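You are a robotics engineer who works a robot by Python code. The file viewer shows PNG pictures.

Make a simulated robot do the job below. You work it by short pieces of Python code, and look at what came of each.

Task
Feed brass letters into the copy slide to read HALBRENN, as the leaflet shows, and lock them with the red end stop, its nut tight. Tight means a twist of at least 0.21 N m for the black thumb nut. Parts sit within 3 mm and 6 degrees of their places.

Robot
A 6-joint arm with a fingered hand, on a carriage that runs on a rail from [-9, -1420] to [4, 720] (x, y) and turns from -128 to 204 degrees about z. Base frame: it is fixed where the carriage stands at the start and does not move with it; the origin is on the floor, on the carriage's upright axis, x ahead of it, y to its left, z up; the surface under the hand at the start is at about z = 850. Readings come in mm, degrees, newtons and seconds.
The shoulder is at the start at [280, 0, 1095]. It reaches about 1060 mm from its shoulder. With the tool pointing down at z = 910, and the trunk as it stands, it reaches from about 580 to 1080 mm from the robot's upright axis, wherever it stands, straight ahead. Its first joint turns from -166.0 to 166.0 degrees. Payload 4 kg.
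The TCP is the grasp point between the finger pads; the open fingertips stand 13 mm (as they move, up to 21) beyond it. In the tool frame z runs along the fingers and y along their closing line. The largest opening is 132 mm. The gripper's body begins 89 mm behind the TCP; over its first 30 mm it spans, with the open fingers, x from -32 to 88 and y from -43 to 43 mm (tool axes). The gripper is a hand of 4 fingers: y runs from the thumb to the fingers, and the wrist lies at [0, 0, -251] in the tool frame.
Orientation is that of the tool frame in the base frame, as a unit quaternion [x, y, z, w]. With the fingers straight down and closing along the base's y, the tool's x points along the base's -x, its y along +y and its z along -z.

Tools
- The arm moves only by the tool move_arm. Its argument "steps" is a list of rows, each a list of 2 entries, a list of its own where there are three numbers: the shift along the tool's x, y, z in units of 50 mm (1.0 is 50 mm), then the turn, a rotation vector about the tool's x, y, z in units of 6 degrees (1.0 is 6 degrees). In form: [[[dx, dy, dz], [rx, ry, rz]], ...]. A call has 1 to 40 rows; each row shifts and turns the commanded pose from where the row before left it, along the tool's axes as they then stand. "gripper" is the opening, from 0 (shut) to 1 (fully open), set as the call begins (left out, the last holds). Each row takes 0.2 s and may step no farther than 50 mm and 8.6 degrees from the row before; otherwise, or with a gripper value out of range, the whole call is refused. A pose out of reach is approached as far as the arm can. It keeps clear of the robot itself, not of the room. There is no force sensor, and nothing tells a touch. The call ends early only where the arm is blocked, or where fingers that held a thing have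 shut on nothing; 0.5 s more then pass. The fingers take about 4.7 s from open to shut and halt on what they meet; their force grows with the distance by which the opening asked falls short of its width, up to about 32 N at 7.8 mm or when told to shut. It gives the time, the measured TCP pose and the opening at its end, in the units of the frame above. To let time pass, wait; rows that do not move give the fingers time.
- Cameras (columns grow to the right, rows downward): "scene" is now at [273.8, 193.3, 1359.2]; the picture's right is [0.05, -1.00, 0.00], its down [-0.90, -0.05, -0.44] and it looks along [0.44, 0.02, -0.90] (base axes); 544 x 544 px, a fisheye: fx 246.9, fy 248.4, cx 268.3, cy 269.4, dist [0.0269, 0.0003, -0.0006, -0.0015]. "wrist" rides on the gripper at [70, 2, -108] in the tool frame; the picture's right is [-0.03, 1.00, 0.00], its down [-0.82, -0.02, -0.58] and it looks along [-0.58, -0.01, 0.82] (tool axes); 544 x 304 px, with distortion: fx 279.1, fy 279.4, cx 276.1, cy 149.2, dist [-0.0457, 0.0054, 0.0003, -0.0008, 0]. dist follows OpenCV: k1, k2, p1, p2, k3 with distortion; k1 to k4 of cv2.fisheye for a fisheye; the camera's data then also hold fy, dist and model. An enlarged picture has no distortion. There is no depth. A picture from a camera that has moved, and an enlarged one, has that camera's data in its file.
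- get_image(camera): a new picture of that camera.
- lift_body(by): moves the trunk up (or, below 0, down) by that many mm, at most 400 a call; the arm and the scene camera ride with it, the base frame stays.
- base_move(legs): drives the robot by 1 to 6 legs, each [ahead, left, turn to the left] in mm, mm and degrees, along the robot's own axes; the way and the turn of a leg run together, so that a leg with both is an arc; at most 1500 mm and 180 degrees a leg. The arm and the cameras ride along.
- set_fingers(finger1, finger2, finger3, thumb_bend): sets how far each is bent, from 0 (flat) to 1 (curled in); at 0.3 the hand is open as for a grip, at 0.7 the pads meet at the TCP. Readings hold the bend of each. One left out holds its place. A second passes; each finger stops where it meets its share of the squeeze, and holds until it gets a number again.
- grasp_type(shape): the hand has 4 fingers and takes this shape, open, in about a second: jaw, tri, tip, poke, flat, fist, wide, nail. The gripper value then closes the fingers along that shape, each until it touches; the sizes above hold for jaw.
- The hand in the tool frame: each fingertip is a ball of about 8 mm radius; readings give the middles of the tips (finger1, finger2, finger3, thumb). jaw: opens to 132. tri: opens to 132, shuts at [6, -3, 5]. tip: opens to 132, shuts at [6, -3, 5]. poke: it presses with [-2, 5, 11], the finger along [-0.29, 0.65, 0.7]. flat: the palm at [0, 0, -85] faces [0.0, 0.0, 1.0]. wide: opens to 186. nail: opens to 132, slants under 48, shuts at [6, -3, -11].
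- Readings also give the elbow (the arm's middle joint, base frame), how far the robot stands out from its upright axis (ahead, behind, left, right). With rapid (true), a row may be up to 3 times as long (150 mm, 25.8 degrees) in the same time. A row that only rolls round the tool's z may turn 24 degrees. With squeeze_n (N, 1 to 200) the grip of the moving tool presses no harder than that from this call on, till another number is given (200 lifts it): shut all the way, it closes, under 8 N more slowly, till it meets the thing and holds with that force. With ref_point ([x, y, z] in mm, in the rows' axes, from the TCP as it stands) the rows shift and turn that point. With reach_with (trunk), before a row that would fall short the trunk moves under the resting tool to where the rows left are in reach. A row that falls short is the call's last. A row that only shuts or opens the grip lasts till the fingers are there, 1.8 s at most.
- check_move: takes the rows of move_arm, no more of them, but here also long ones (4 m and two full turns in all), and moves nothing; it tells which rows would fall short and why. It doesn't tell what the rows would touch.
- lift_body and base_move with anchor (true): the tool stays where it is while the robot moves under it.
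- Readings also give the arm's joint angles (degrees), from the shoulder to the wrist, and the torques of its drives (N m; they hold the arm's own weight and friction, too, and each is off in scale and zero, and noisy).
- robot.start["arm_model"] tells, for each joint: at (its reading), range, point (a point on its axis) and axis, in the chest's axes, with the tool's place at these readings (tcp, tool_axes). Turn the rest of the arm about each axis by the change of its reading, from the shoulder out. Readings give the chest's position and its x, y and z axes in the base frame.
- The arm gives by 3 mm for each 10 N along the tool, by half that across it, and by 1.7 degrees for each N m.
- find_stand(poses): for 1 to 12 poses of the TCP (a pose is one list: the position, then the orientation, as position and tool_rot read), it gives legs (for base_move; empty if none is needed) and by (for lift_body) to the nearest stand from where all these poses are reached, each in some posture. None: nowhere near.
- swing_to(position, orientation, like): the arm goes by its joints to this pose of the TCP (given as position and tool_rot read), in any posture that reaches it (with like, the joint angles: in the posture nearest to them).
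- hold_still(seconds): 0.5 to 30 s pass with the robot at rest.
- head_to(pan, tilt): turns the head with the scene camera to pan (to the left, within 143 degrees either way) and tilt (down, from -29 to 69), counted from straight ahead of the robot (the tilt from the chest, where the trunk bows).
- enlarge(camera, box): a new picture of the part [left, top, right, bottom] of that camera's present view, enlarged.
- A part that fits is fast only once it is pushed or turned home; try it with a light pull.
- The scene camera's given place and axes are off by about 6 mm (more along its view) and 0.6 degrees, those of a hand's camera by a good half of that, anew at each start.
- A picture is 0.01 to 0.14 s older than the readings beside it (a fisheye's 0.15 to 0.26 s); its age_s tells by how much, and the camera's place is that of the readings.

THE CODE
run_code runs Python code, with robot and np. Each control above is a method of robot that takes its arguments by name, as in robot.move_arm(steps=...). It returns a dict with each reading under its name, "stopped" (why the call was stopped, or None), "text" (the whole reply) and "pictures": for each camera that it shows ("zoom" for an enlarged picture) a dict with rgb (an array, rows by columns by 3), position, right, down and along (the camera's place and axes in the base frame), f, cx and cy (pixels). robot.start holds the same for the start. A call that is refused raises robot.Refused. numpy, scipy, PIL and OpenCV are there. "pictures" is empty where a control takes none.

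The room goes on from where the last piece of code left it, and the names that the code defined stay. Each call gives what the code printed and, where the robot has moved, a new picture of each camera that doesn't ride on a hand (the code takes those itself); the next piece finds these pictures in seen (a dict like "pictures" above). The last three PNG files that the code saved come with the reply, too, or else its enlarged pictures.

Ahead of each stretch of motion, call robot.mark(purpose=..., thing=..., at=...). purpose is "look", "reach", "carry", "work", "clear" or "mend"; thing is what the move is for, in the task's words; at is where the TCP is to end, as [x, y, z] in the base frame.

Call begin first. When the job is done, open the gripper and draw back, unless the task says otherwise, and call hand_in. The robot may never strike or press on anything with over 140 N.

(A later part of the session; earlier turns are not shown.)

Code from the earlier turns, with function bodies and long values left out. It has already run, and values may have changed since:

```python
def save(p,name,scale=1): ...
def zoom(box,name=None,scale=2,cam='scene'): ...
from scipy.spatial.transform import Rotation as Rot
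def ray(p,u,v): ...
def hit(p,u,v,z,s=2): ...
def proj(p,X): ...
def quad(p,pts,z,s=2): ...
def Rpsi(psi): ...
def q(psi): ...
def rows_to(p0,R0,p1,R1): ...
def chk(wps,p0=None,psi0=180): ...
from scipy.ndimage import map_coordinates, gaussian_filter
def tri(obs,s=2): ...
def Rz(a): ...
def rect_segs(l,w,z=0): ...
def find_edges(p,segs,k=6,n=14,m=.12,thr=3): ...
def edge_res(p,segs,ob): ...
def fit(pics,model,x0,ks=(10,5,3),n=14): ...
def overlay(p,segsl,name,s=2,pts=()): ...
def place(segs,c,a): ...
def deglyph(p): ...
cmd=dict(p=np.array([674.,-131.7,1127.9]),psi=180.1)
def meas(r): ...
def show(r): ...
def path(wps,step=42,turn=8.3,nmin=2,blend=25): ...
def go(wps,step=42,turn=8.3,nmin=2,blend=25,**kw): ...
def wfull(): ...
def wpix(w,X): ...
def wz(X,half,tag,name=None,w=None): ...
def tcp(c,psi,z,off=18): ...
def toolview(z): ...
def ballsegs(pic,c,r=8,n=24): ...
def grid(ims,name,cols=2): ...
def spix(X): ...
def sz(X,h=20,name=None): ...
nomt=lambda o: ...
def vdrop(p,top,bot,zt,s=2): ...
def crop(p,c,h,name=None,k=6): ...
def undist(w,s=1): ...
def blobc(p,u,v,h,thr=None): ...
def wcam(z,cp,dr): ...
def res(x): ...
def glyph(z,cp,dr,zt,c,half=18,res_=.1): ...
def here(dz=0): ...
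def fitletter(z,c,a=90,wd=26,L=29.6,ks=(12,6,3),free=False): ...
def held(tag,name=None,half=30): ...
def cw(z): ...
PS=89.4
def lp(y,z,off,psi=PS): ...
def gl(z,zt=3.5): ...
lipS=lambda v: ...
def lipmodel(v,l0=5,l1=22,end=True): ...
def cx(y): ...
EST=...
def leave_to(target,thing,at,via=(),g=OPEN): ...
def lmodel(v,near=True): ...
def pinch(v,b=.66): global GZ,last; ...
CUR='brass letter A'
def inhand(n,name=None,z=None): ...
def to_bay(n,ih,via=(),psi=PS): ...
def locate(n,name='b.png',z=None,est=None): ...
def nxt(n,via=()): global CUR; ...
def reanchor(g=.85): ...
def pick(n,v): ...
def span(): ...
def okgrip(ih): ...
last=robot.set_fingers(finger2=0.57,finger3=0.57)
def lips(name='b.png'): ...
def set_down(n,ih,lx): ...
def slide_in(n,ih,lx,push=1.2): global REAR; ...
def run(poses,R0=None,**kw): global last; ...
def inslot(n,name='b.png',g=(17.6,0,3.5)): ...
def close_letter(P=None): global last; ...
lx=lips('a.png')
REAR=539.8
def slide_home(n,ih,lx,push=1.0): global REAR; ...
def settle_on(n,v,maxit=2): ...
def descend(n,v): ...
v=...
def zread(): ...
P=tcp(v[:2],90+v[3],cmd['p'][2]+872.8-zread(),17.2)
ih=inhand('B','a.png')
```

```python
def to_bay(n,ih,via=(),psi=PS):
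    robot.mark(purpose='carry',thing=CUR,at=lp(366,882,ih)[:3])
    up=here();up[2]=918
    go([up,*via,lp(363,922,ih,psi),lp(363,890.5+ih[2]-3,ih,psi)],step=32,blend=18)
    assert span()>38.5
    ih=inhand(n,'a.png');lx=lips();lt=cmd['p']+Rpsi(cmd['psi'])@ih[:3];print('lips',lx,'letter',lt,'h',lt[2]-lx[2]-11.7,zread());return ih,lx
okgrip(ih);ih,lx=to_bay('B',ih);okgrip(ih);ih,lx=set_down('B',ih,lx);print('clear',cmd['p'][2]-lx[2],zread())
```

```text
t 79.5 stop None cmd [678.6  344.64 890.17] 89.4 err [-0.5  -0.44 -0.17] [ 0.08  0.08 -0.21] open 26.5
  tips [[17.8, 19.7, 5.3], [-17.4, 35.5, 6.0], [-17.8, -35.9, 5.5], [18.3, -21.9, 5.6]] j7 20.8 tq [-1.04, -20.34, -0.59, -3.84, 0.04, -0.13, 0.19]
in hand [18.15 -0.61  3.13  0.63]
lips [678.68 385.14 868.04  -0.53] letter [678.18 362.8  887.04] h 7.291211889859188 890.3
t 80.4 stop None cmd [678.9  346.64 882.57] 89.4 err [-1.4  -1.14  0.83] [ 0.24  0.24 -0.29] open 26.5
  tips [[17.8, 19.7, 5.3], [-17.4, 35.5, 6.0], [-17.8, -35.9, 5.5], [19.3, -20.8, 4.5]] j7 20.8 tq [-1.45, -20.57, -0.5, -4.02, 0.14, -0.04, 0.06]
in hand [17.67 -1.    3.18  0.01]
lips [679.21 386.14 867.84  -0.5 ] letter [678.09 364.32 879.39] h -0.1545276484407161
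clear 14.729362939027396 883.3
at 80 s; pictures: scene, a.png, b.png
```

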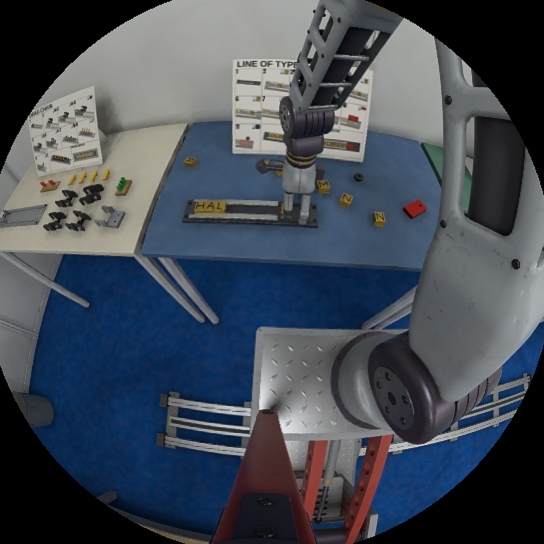

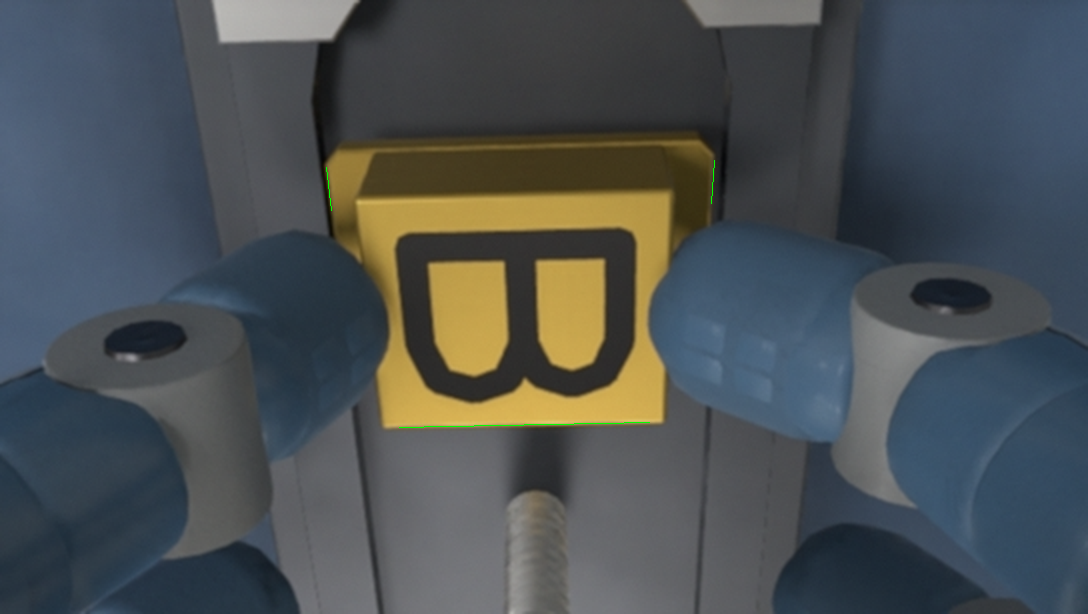

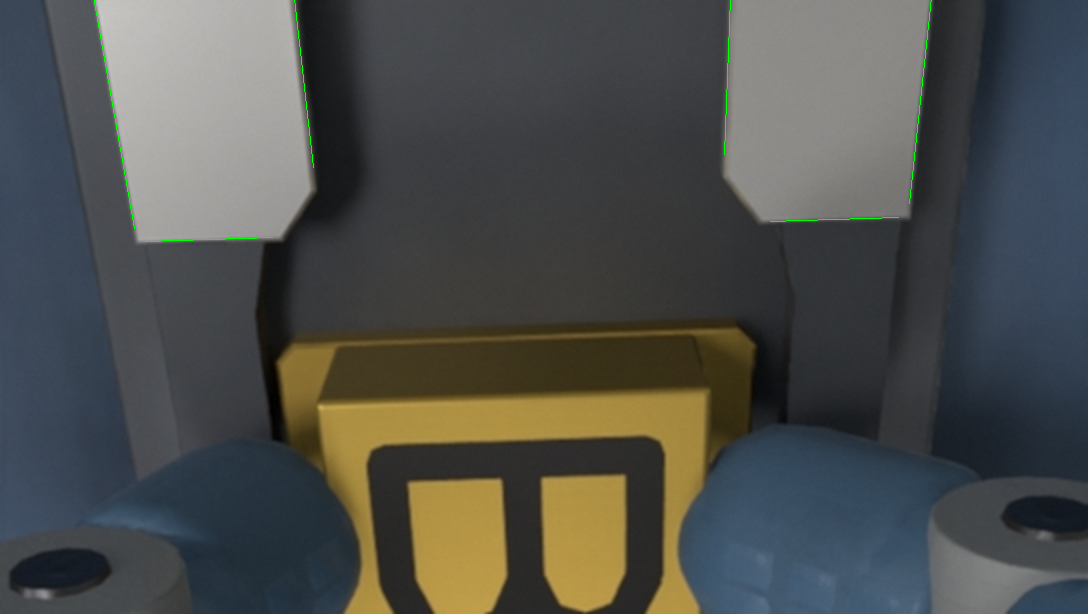

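```python
def enter(n,ih,lx,upto=4):
    lt=cmd['p']+Rpsi(cmd['psi'])@ih[:3];dx=.7*(lx[0]-lt[0]);h=lt[2]-lx[2]-11.7
    assert abs(dx)<1.5 and h<1.5 and cmd['p'][2]-lx[2]-max(h,0)>13.7
    P=np.array(here())+[dx,0,-max(h+.2,0),0];D=lx[1]+upto-lt[1];e0=np.array(last['position'])-cmd['p']
    robot.mark(purpose='work',thing=CUR,at=[P[0],REAR-EST[n][3]/2-ih[0],P[2]])
    run([P+[0,D*f,0,0] for f in (.12,.3,.52,.76,1)])
    e=np.array(last['position'])-cmd['p']-e0;tilt=np.degrees(Rot.from_matrix(meas(last)[1]@Rpsi(cmd['psi']).T).as_rotvec())
    assert e[1]>-2.8 and np.abs(tilt).max()<.8,(e,tilt)
enter('B',ih,lx);lx[1]=385.4;slide_home('B',ih,lx)
```

```text
t 81.7 stop None cmd [679.69 372.45 882.53] 89.4 err [-0.99 -1.05 -0.13] [ 0.08  0.24 -0.21] open 26.4
  tips [[18.3, 19.7, 5.3], [-17.4, 35.5, 6.0], [-17.8, -35.9, 5.5], [18.4, -21.7, 5.3]] j7 24.1 tq [-0.92, -21.23, -0.48, -5.1, 0.17, -0.54, 0.12]
t 84.4 stop None cmd [680.26 488.1  882.53] 89.4 err [-1.86 -0.5   2.67] [ 0.08  0.24 -0.29] open 25.3
  tips [[18.3, 19.7, 5.3], [-17.4, 35.5, 6.0], [-17.8, -35.9, 5.5], [17.2, -20.4, 5.5]] j7 36.7 tq [-2.6, -23.9, -0.76, -5.01, 0.46, -0.45, 0.19]
at 84 s; pictures: scene, b.png
```

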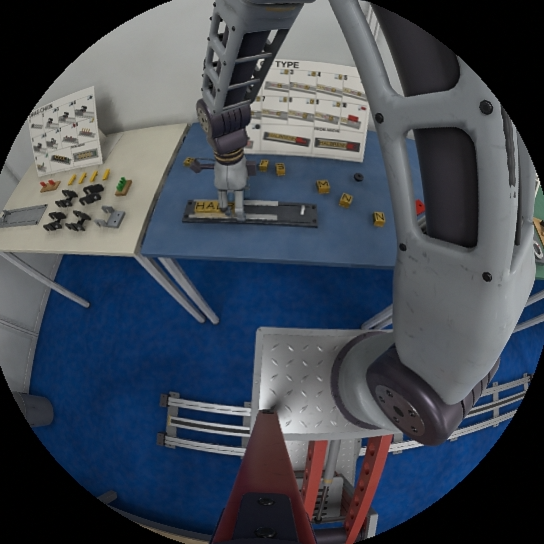

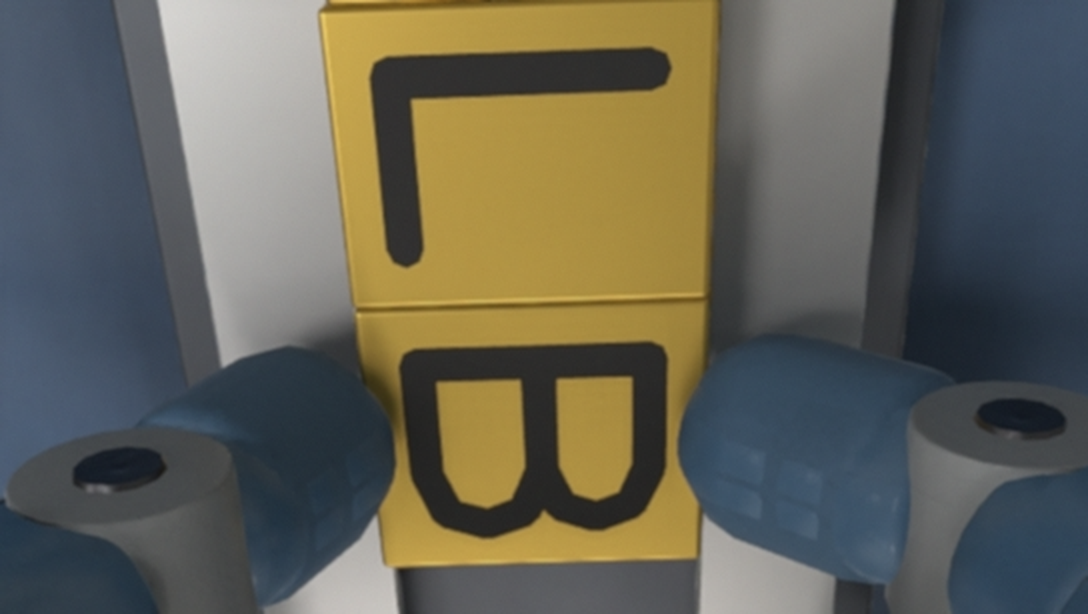

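```python
EST['R']=(875,667,-107.9,25.3)
def descend(n,v):
    g1=v[2]+4.0;g2=cmd['p'][2]+872.8-zread();gz=.35*g1+.65*g2;print('gz',g1,g2);EST[n]=(v[0],v[1],v[3],v[4])
    go([tcp(v[:2],90+v[3],gz+12,17.4),tcp(v[:2],90+v[3],gz,17.4)],step=14,gripper=40/132)
    v=locate(n);t=Rpsi(cmd['psi']).T@(v[:3]-cmd['p']);print('tool',t,'zread',zread()-869.8);return v
v=nxt('R');reanchor(0);v=descend('R',v)
```

```text
t 86.5 stop None cmd [680.26 488.1  904.53] 89.4 err [-2.06  0.1   1.47] [ 0.24  0.08 -0.29] open 45.9
  tips [[17.9, 30.9, 4.8], [-18.1, 31.4, 5.2], [-17.9, -30.9, 4.7], [17.5, -31.2, 4.6]] j7 36.7 tq [-0.97, -22.63, -0.46, -5.42, 0.0, -0.07, 0.18]
t 90.1 stop None cmd [857.87 672.53 903.  ] -17.9 err [-2.17 -0.63  2.6 ] [ 0.1  -0.13  0.07] open 45.5
  tips [[17.9, 30.9, 4.8], [-18.1, 31.4, 5.2], [-17.9, -30.9, 4.7], [17.5, -31.2, 4.6]] j7 147.4 tq [-0.74, -35.62, -0.56, -7.21, -0.01, -0.17, 0.13]
R [ 875.63  666.44  867.07 -108.03   25.41]
  reanchor [-1.47 -0.33  2.2 ] [-0.47  0.29  1.1 ]
gz 871.0733799156333 871.05
t 91.5 stop None cmd [859.09 671.82 871.06] -18.0 err [-1.69 -1.22  1.54] [ 0.1  -0.13  0.31] open 38.5
  tips [[18.0, 28.1, 5.0], [-17.9, 28.0, 4.7], [-17.4, -27.7, 4.6], [18.2, -28.0, 6.0]] j7 147.2 tq [-1.65, -35.45, -0.26, -7.84, 0.01, -0.16, 0.1]
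R [ 875.38  666.29  867.52 -108.27   25.32]
tool [17.2   0.22  3.54] zread 2.3500000000000227
at 92 s; pictures: scene, b.png
```

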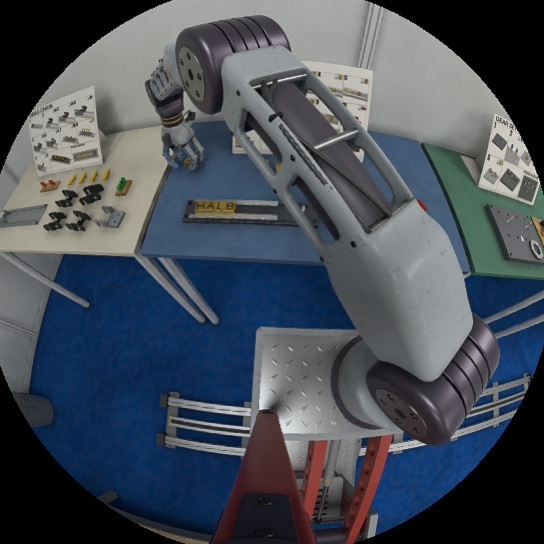

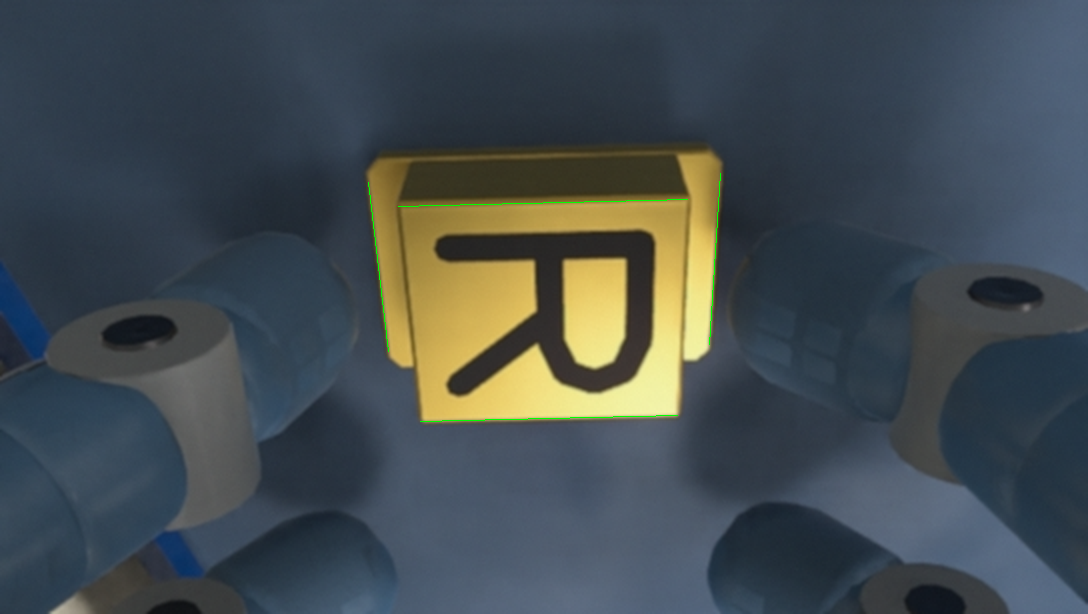

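```python
close_letter(tcp(v[:2],90+v[3],cmd['p'][2]+.9,17.4));ih=inhand('R','a.png');print(zread(),span());okgrip(ih);assert ih[2]>2
reanchor(.6)
ih,lx=to_bay('R',ih);okgrip(ih);ih,lx=set_down('R',ih,lx);print('clear',cmd['p'][2]-lx[2],zread())
```

```text
t 92.2 stop None cmd [858.85 671.74 871.96] -18.3 err [-1.35 -0.74  1.54] [ 0.09 -0.13  0.08] open 26.4
  tips [[17.7, 22.4, 4.9], [-17.8, 22.0, 5.3], [-17.9, -22.5, 4.3], [18.2, -22.5, 6.3]] j7 147.8 tq [-0.87, -35.58, -0.37, -7.21, 0.0, -0.1, 0.03]
t 93.2 stop None cmd [858.85 671.74 871.96] -18.3 err [-1.35 -0.84  1.04] [ 0.11 -0.02  0.08] open 26.0
  tips [[17.8, 21.5, 5.3], [-18.5, 35.9, 5.3], [-17.9, -35.2, 4.8], [17.5, -19.8, 5.1]] j7 147.7 tq [-1.17, -36.34, -0.91, -8.25, -0.02, -0.18, 0.17]
in hand [18.37  0.5   2.55 -0.36]
872.8 41.3
  reanchor [-0.65 -0.54  0.64] [-0.3   0.4   0.84]
t 97.0 stop None cmd [677.34 344.64 890.05] 89.4 err [-0.74 -0.34  1.55] [-0.16  0.   -0.05] open 26.0
  tips [[17.8, 21.5, 5.3], [-18.5, 35.9, 5.3], [-18.6, -35.5, 4.7], [17.5, -19.8, 5.1]] j7 21.6 tq [-0.69, -21.51, -0.61, -4.7, -0.07, -0.15, 0.24]
in hand [18.    0.44  3.11 -0.16]
lips [677.49 384.63 866.37  -0.53] letter [677.97 362.63 886.94] h 8.870349610246013 890.9499999999999
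t 97.9 stop None cmd [676.67 346.64 880.88] 89.4 err [-0.97 -0.54  1.02] [ 0.49 -0.   -0.21] open 26.1
  tips [[17.8, 21.5, 5.3], [-18.5, 35.9, 5.3], [-18.6, -35.5, 4.7], [17.5, -19.8, 5.1]] j7 20.8 tq [-0.82, -19.52, -0.1, -3.57, 0.13, -0.23, 0.03]
in hand [17.79  0.53  3.   -0.25]
lips [678.66 384.5  866.01  -0.41] letter [677.38 364.43 877.88] h 0.17237597034686658
clear 14.872427917551136 882.3
at 98 s; pictures: scene, a.png, b.png
```

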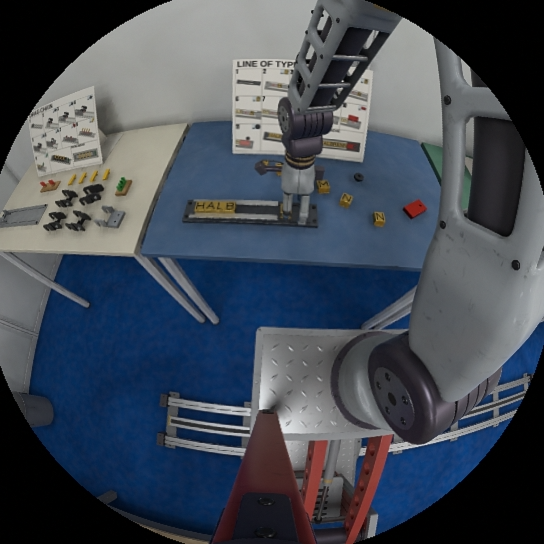

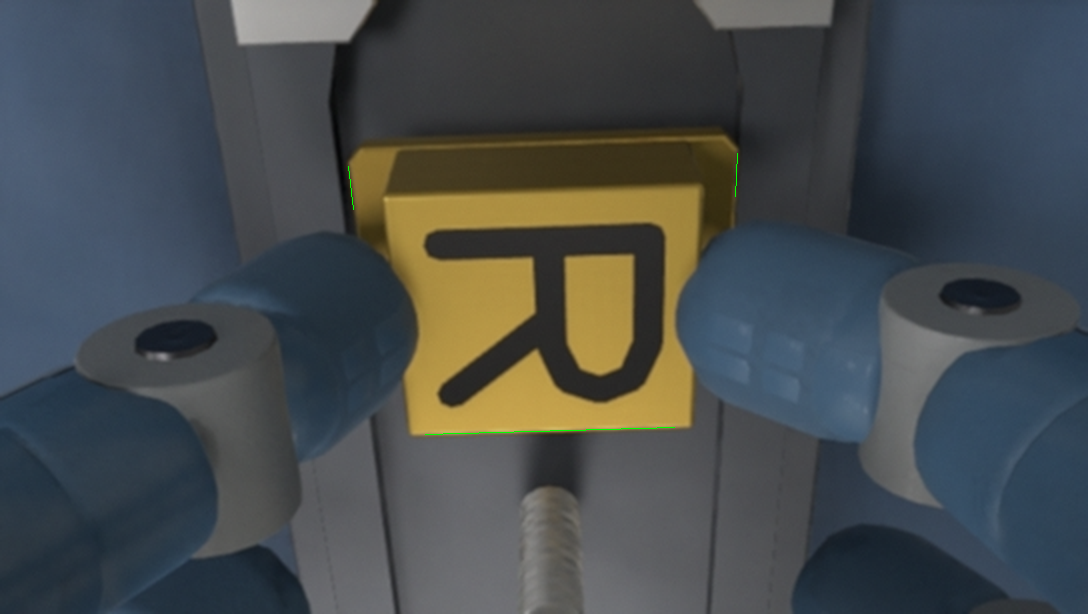

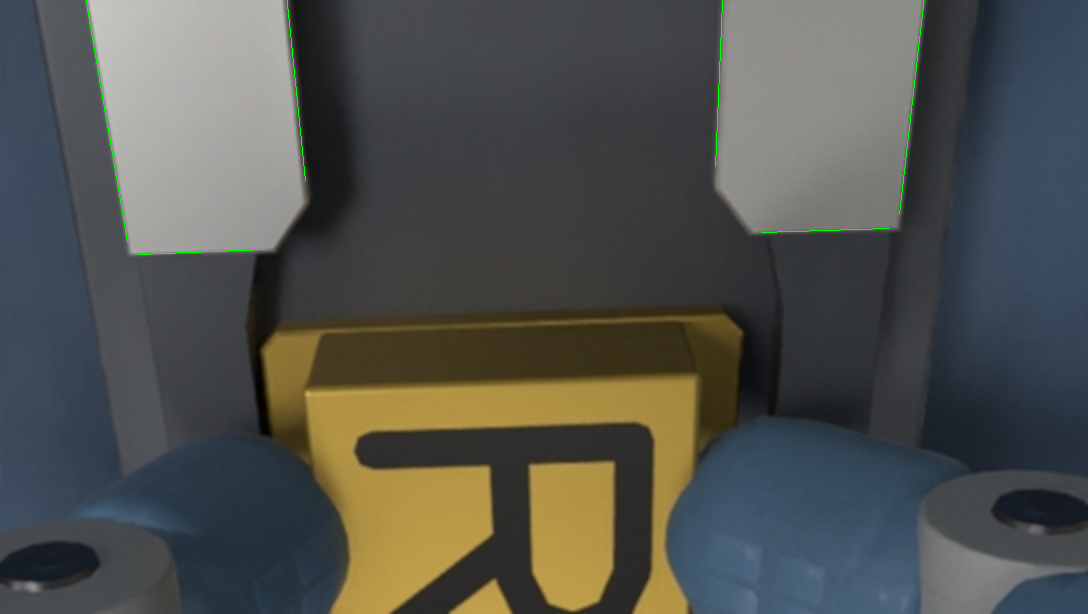

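```python
print(REAR);enter('R',ih,lx);slide_home('R',ih,lx,push=.8)
```

```text
491.4376115304792
t 99.2 stop None cmd [677.56 370.71 880.51] 89.4 err [ 0.34 -1.11  1.59] [ 0.49 -0.   -0.21] open 25.6
  tips [[17.8, 21.5, 5.3], [-18.5, 35.9, 5.3], [-18.6, -35.5, 4.7], [17.5, -19.8, 5.1]] j7 23.5 tq [-1.63, -19.52, -0.48, -3.92, 0.11, -0.42, 0.14]
t 101.3 stop None cmd [678.01 461.24 880.51] 89.4 err [-1.91 -1.44  2.49] [ 0.49 -0.   -0.21] open 25.7
  tips [[17.8, 21.5, 5.3], [-18.5, 35.9, 5.3], [-18.6, -35.5, 4.7], [17.5, -19.8, 5.1]] j7 33.9 tq [-2.47, -20.97, -0.61, -4.19, 0.29, -0.36, 0.21]
at 101 s; pictures: scene, b.png
```

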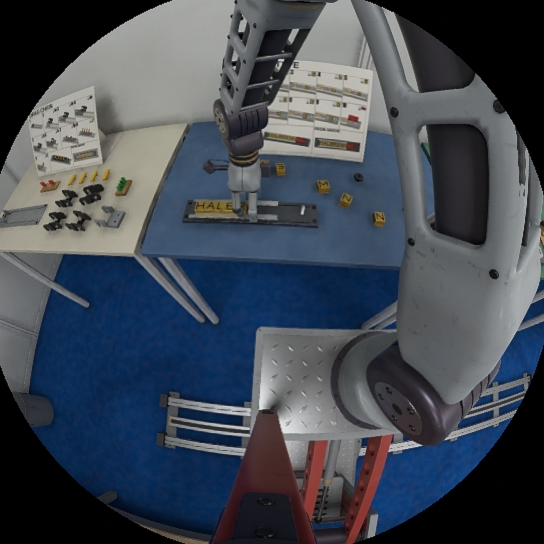

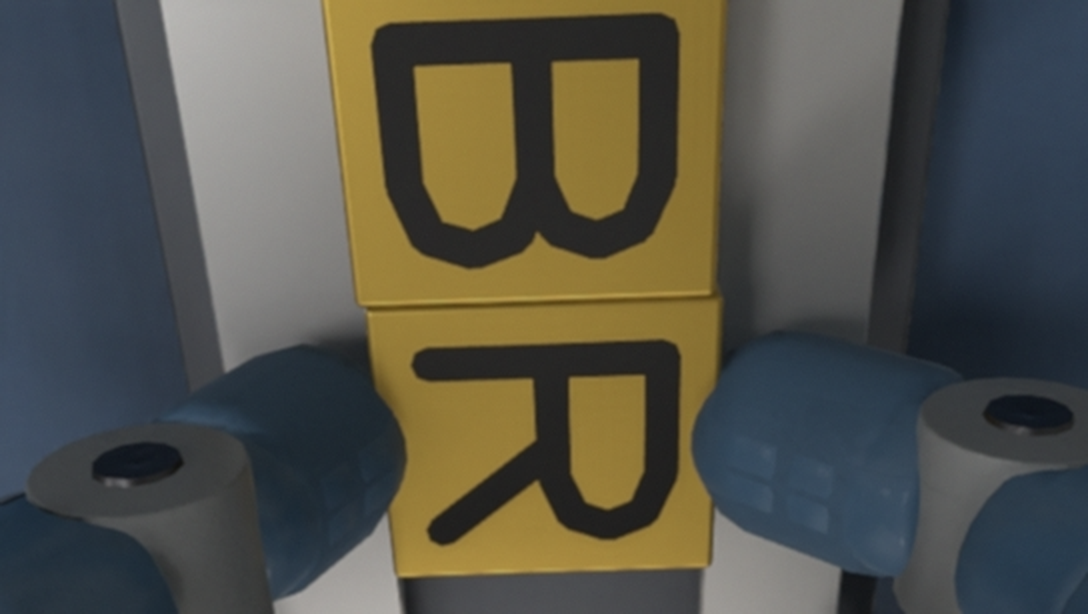

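```python
EST['E']=(845,382,9.9,23.3)
v=nxt('E');reanchor(0);save(wfull(),'a.png',2);v=descend('E',v);sz([680,520,870],32,'c.png');
```

```text
t 103.3 stop None cmd [678.01 461.24 902.51] 89.4 err [-2.21 -0.14 -0.11] [ 0.49 -0.   -0.21] open 45.6
  tips [[17.8, 30.3, 5.3], [-18.3, 30.5, 6.2], [-18.3, -31.6, 5.6], [18.1, -30.0, 5.1]] j7 33.9 tq [-1.49, -22.14, -0.27, -5.24, 0.04, -0.01, 0.16]
t 105.4 stop None cmd [848.09 364.27 903.  ] 99.9 err [-1.39 -1.27 -0.2 ] [ 0.41 -0.05 -0.24] open 45.6
  tips [[18.7, 30.9, 5.5], [-18.3, 30.5, 6.2], [-18.0, -31.9, 4.7], [18.1, -30.0, 5.1]] j7 6.0 tq [-1.1, -28.34, -0.29, -6.0, -0.02, -0.14, 0.14]
E [846.07 383.02 869.39   9.84  23.45]
  reanchor [-0.69 -0.97 -0.6 ] [-0.93 -2.37  1.  ]
gz 873.3891709610216 872.5
t 106.8 stop None cmd [849.04 365.88 872.81] 99.8 err [-1.84 -0.38  1.29] [ 0.41 -0.05 -0.18] open 40.9
  tips [[17.6, 27.8, 5.0], [-17.3, 27.1, 5.2], [-17.7, -28.2, 5.6], [17.5, -28.2, 4.5]] j7 6.4 tq [-0.7, -28.14, -0.32, -5.44, 0.04, -0.18, 0.14]
E [845.23 381.23 868.28   9.87  23.48]
tool [15.77 -1.14  4.53] zread 4.2000000000000455
at 107 s; pictures: scene, a.png, b.png, c.png
```

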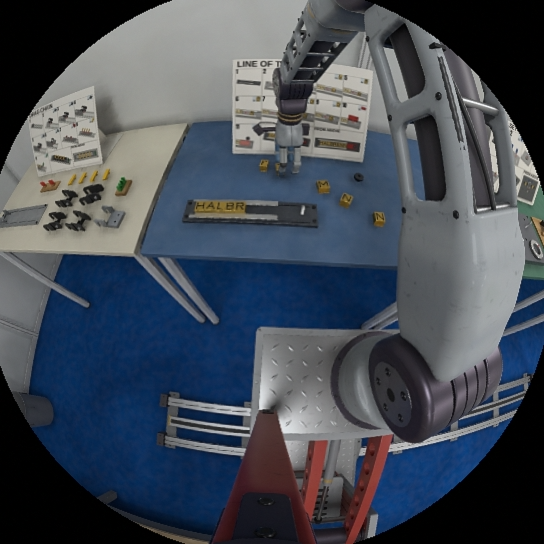

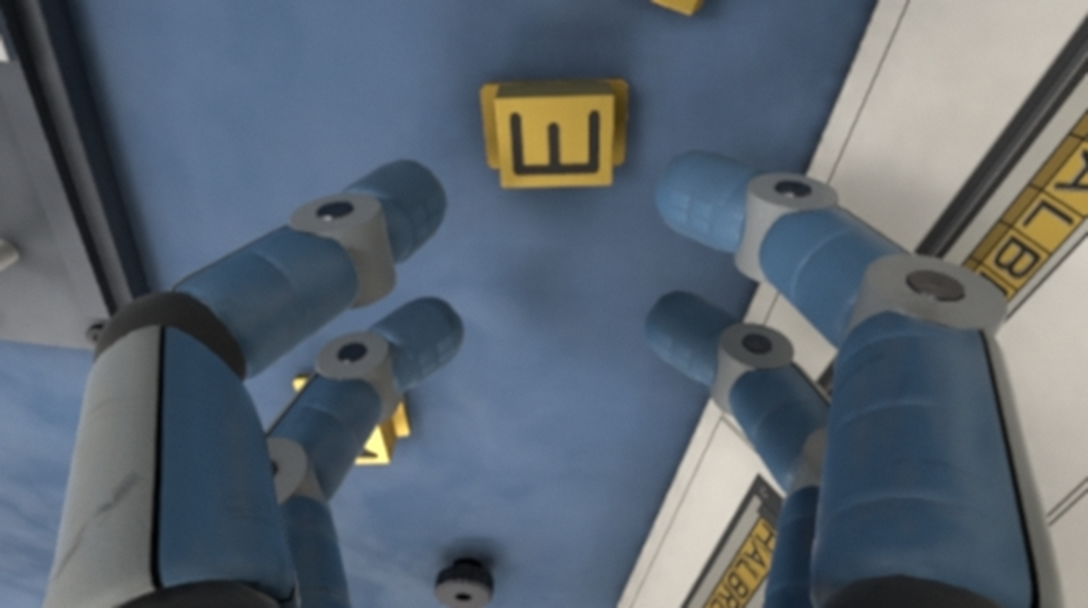

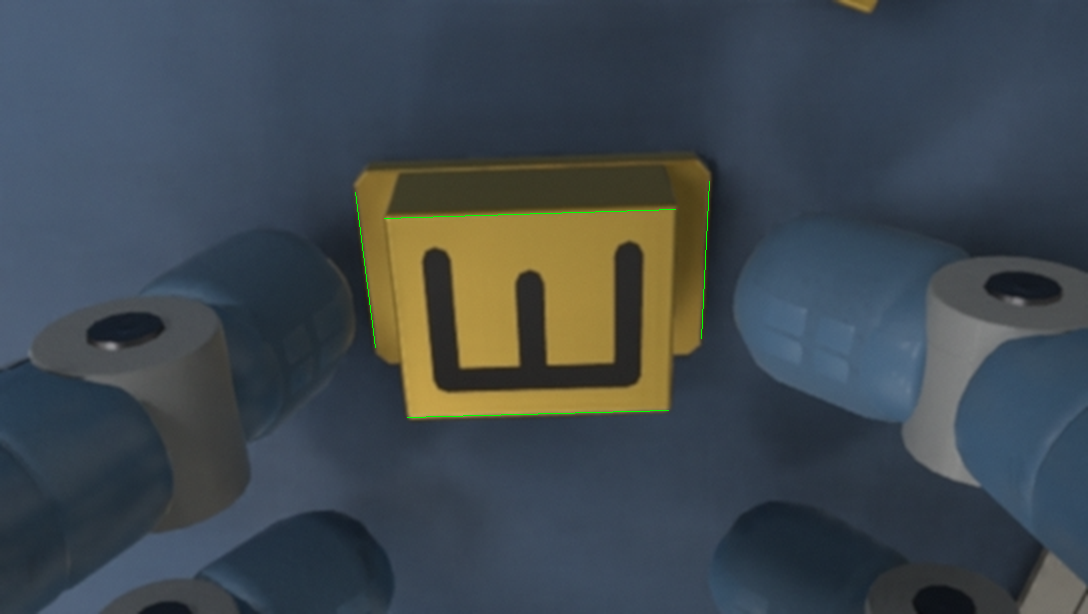

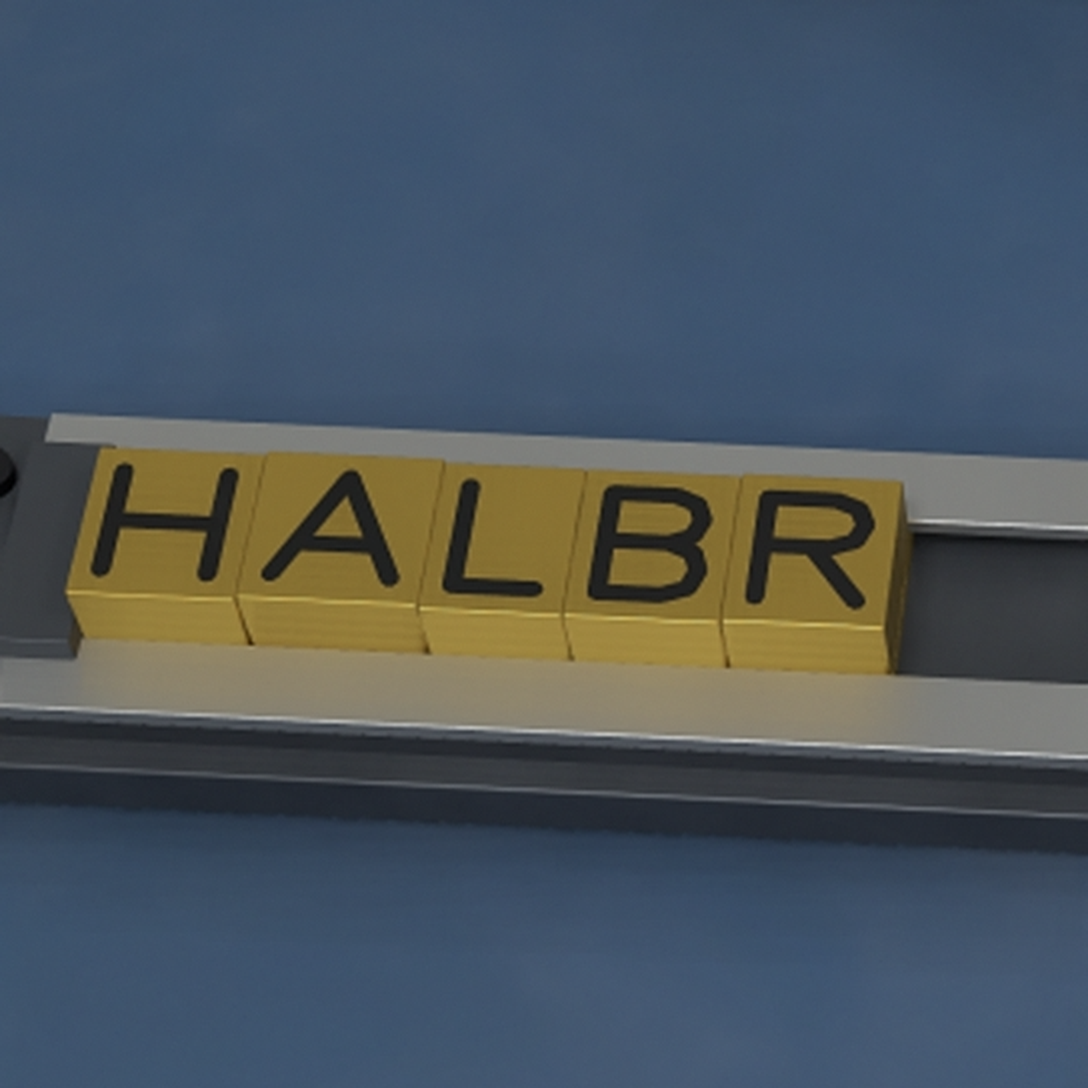

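```python
close_letter(tcp(v[:2],90+v[3],cmd['p'][2]-.9,17.4));ih=inhand('E','a.png');print(zread(),span());okgrip(ih);assert ih[2]>2
reanchor(.6)
PS2=269.4
robot.mark(purpose='carry',thing=CUR,at=lp(366,882,ih,PS2)[:3])
up=here();up[2]=918
go([up,lp(363,922,ih,PS2),lp(363,891.5+ih[2]-3,ih,PS2)],step=32,turn=14,blend=18,rapid=True,R0=Rot.from_rotvec(np.radians([.4,0,0])).as_matrix()@Rpsi(cmd['psi']))
ih=inhand('E','a.png');m=wz([679,395,868],26,'mouth2','b.png');reanchor(0);sz([680,375,870],22,'c.png');
```

```text
t 107.4 stop None cmd [848.21 364.08 871.91] 99.9 err [-0.51 -0.08  0.49] [ 0.41 -0.05 -0.21] open 31.0
  tips [[17.6, 24.6, 4.5], [-18.0, 23.7, 4.9], [-17.8, -22.0, 5.2], [18.2, -22.7, 4.8]] j7 6.2 tq [-0.82, -28.65, 0.07, -5.81, 0.01, -0.22, -0.01]
t 108.3 stop None cmd [848.21 364.08 871.91] 99.9 err [-0.41 -0.08  0.39] [ 0.41 -0.05 -0.21] open 27.9
  tips [[18.5, 22.0, 4.2], [-18.0, 35.7, 5.2], [-18.1, -35.6, 5.5], [18.2, -21.1, 5.0]] j7 6.2 tq [-1.77, -28.22, -0.21, -6.27, 0.17, -0.12, 0.19]
in hand [17.77  0.48  2.45 -0.72]
872.4499999999999 43.1
  reanchor [ 0.29  0.22 -0.01] [ 2.32 -0.49  0.89]
t 112.1 stop None cmd [678.7  380.76 890.95] 269.4 err [-2.2   0.14 -1.15] [-0.49  0.16 -0.05] open 27.8
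  tips [[18.5, 22.0, 4.2], [-18.0, 35.7, 5.2], [-18.1, -35.6, 5.5], [18.2, -21.1, 5.0]] j7 -153.5 tq [-0.58, -21.51, -0.38, -4.58, 0.0, -0.21, 0.22]
in hand [17.91  0.67  2.48 -0.51]
  reanchor [-1.5   0.44 -1.55] [-0.17  0.42 -0.35]
at 112 s; pictures: scene, a.png, b.png, c.png
```

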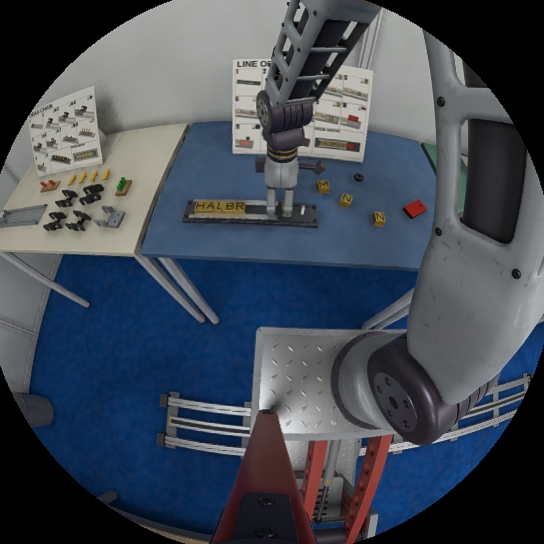

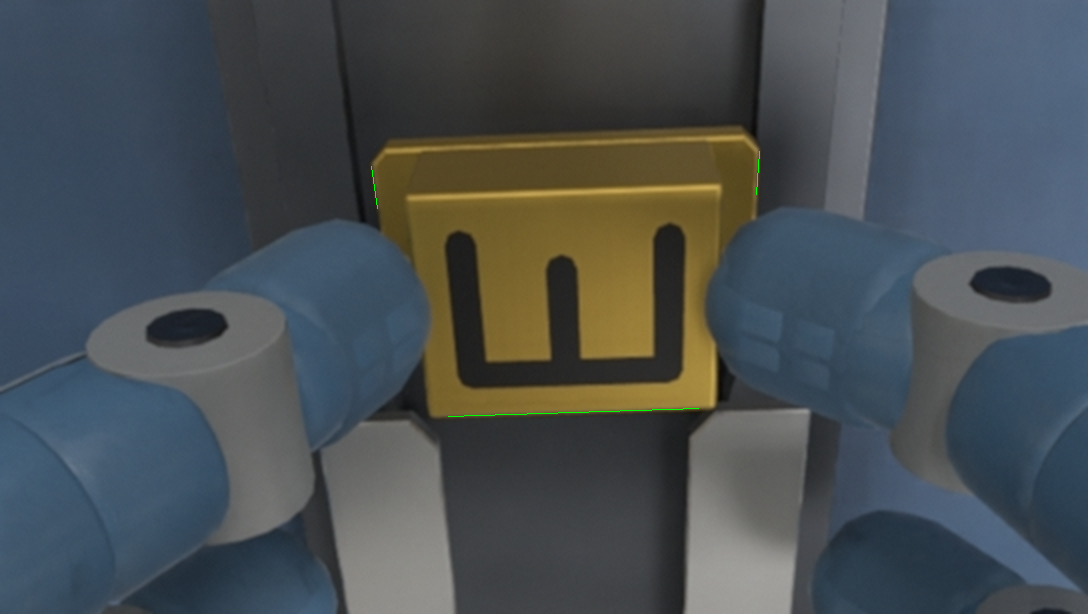

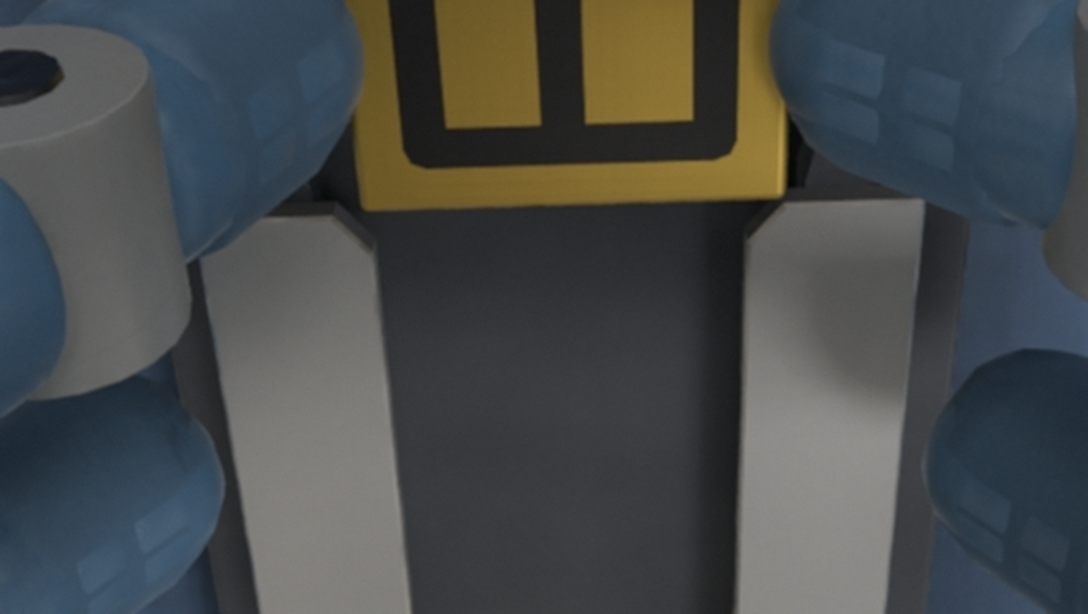

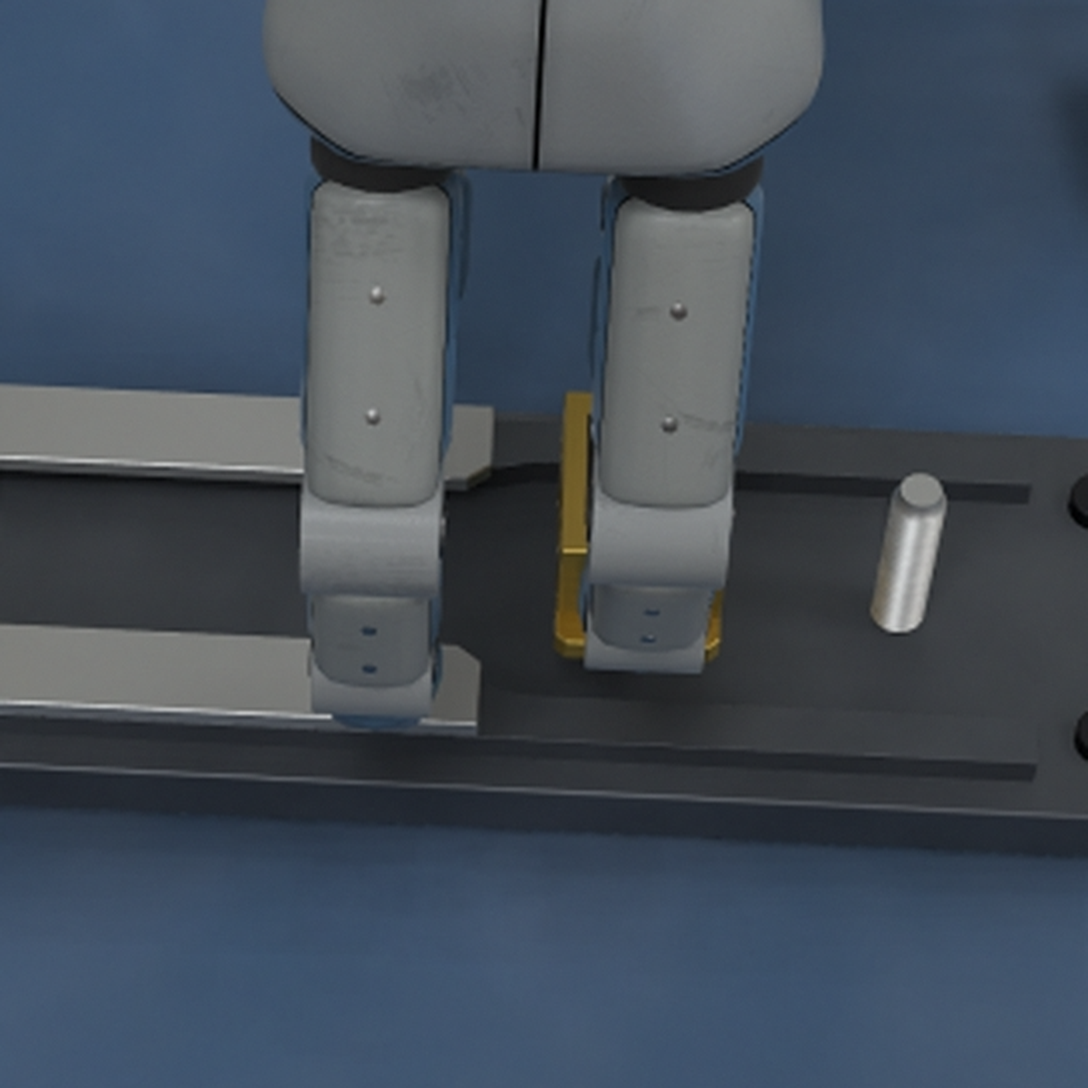

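```python
lips1=lips
def lipmodel2(v):
    S=[]
    for s in(1,-1): S+=[[[s*30.2,8,0],[s*30.2,30,0]],[[s*15.7,6,0],[s*15.7,30,0]],[[s*19.5,0,0],[s*25,0,0]]]
    return place(np.array(S,float),v[:3],v[3])
def lips(name='b.png'):
    if cmd['psi']<180: return lips1(name)
    m=wz([679,395,868],26,'mouth2');c=cw(m);g=gaussian_filter(m['rgb'][...,2].astype(float),1.0);best=None
    gx=gaussian_filter(np.abs(np.gradient(g,axis=1)),1.5);gy=gaussian_filter(np.gradient(g,axis=0),1.5)
    t=np.linspace(.1,.9,8)[None,:,None];S0=lipmodel2([0,0,0,-.62]);P0=S0[:,:1]+(S0[:,1:]-S0[:,:1])*t
    for dx in np.arange(-6,6.1,.4):
        for dz in np.arange(-7,6.1,1.):
            U=proj(c,P0[[0,1,3,4]]+[678.3+dx,385.4-.6*dz,867.6+dz]);sc=np.sqrt(map_coordinates(gx,[U[...,1],U[...,0]],order=1).mean(1)).sum()
            if best is None or sc>best[0]: best=(sc,dx,dz)
    _,dx,dz=best;ds=np.arange(-6,6,.3)
    dy=ds[np.argmax([map_coordinates(gy,proj(c,P0[[2,5]]+[678.3+dx,384.4+d,867.6+dz]).reshape(-1,2).T[::-1],order=1).mean() for d in ds])]
    x=fit([c],lipmodel2,[678.3+dx,384.4+dy,867.6+dz,-.62],ks=(6,3))[0];overlay(c,[lipmodel2(x)],name);return x
lx=lips();lt=cmd['p']+Rpsi(cmd['psi'])@ih[:3];h=lt[2]-lx[2]-11.7;h2=zread()-879.6-ih[2];print(lx,lt,h,h2)
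assert abs(h-h2)<2 and abs(lx[0]-lt[0])<3
ih,lx=set_down('E',ih,lx);print('clear',cmd['p'][2]-lx[2],zread());sz([680,375,870],22);sz([680,375,870],22,'c.png');
```

```text
[679.55 385.76 869.55  -0.42] [677.84 362.85 888.47] 7.215736261134953 8.016853205865768
t 112.9 stop None cmd [680.21 382.76 883.44] 269.4 err [-1.11 -0.06  0.96] [-0.49  0.16 -0.21] open 27.8
  tips [[18.5, 22.0, 4.2], [-18.0, 35.7, 5.2], [-18.1, -35.6, 5.5], [18.2, -21.1, 5.0]] j7 -153.1 tq [-0.91, -21.67, 0.14, -4.61, 0.05, -0.05, 0.14]
in hand [17.83  0.67  2.56 -0.45]
lips [679.84 385.37 867.86  -0.29] letter [679.35 364.94 880.87] h 1.3122895210635086
clear 15.576478967219032 884.4999999999999
at 113 s; pictures: scene, b.png, c.png
```

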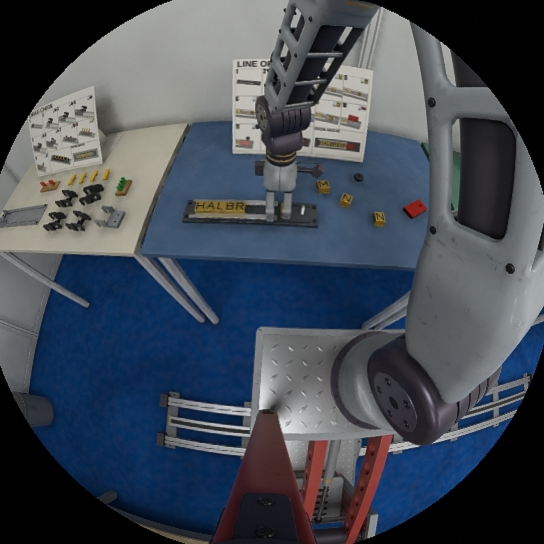

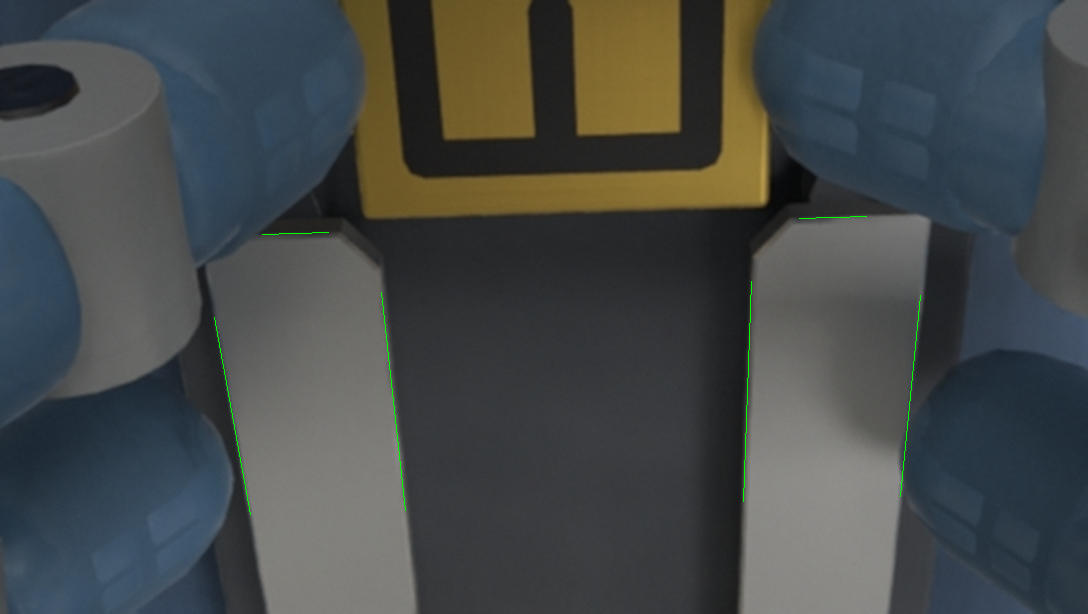

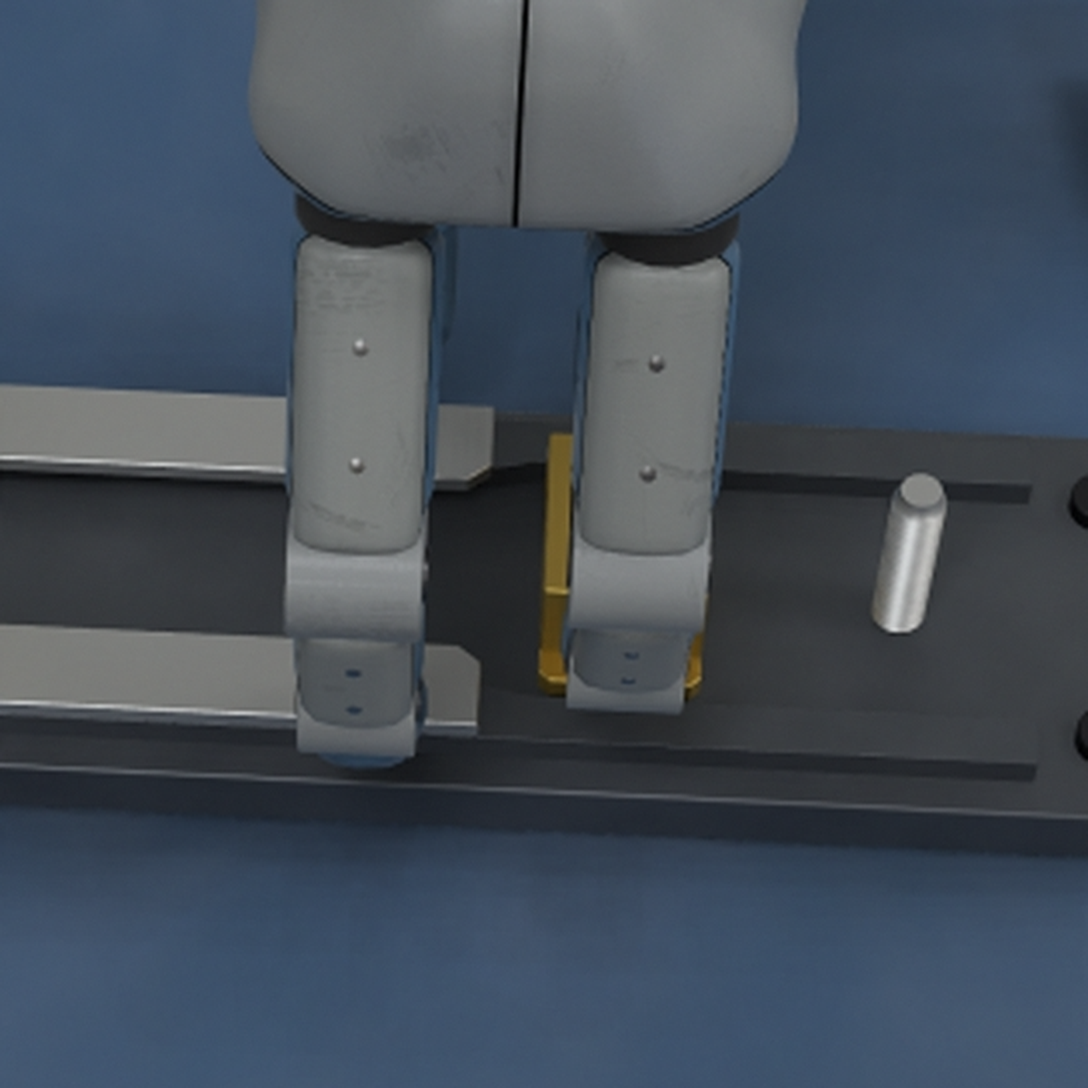

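```python
def enter(n,ih,lx,upto=4,h=None):
    lt=cmd['p']+Rpsi(cmd['psi'])@ih[:3];dx=.7*(lx[0]-lt[0]);h=lt[2]-lx[2]-11.7 if h is None else h
    assert abs(dx)<1.5 and h<2.6 and ih[2]>2
    P=np.array(here())+[dx,0,-max(h+.2,0),0];D=lx[1]+upto-lt[1];e0=np.array(last['position'])-cmd['p'];R00=meas(last)[1]
    robot.mark(purpose='work',thing=CUR,at=[P[0],REAR-EST[n][3]/2-(lt[1]-P[1]),P[2]])
    run([P+[0,D*f,0,0] for f in (.1,.28,.52,.76,1)])
    e=np.array(last['position'])-cmd['p']-e0;tilt=np.degrees(Rot.from_matrix(meas(last)[1]@R00.T).as_rotvec())
    assert e[1]>-2.8 and np.abs(tilt).max()<.7,(e,tilt)
def slide_home(n,ih,lx,push=.8):
    global REAR
    wd=EST[n][3]+.8;yc=REAR-wd/2;dy=lx[1]-384.6
    P=np.array(here());y0=(cmd['p']+Rpsi(cmd['psi'])@ih[:3])[1];end=yc+push+dy;D=end-y0
    f=lambda d:P+[.003*d,d,.3,0]
    robot.mark(purpose='work',thing=CUR,at=f(D)[:3].tolist())
    if D>22:
        k=int(np.ceil((D-15)/14));ds=list(np.linspace(7,D-8,k+1))+[D-3,D]
    else: ds=[D*.4,D*.8,D]
    run([f(d) for d in ds])
    wz([680,yc+12,875],26,'gap','b.png');REAR-=wd
enter('E',ih,lx,h=1.9);slide_home('E',ih,lx);print(REAR)
```

```text
t 114.3 stop None cmd [680.55 407.19 881.34] 269.4 err [-1.65 -0.99  1.06] [-0.57  0.08 -0.21] open 27.7
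  tips [[18.5, 22.0, 4.2], [-18.0, 35.7, 5.2], [-18.1, -35.6, 5.5], [18.2, -21.1, 5.0]] j7 -150.4 tq [-1.8, -21.07, -0.46, -4.85, 0.12, -0.37, 0.15]
t 116.0 stop None cmd [680.74 472.5  881.64] 269.4 err [-0.64  0.3  -0.14] [-0.57  0.08 -0.21] open 27.2
  tips [[18.5, 22.0, 4.2], [-18.0, 35.7, 5.2], [-18.1, -35.6, 5.5], [18.2, -19.9, 5.8]] j7 -143.5 tq [-1.43, -22.2, -0.08, -5.65, -0.03, -0.49, 0.24]
440.98250958566945
at 116 s; pictures: scene, b.png
```

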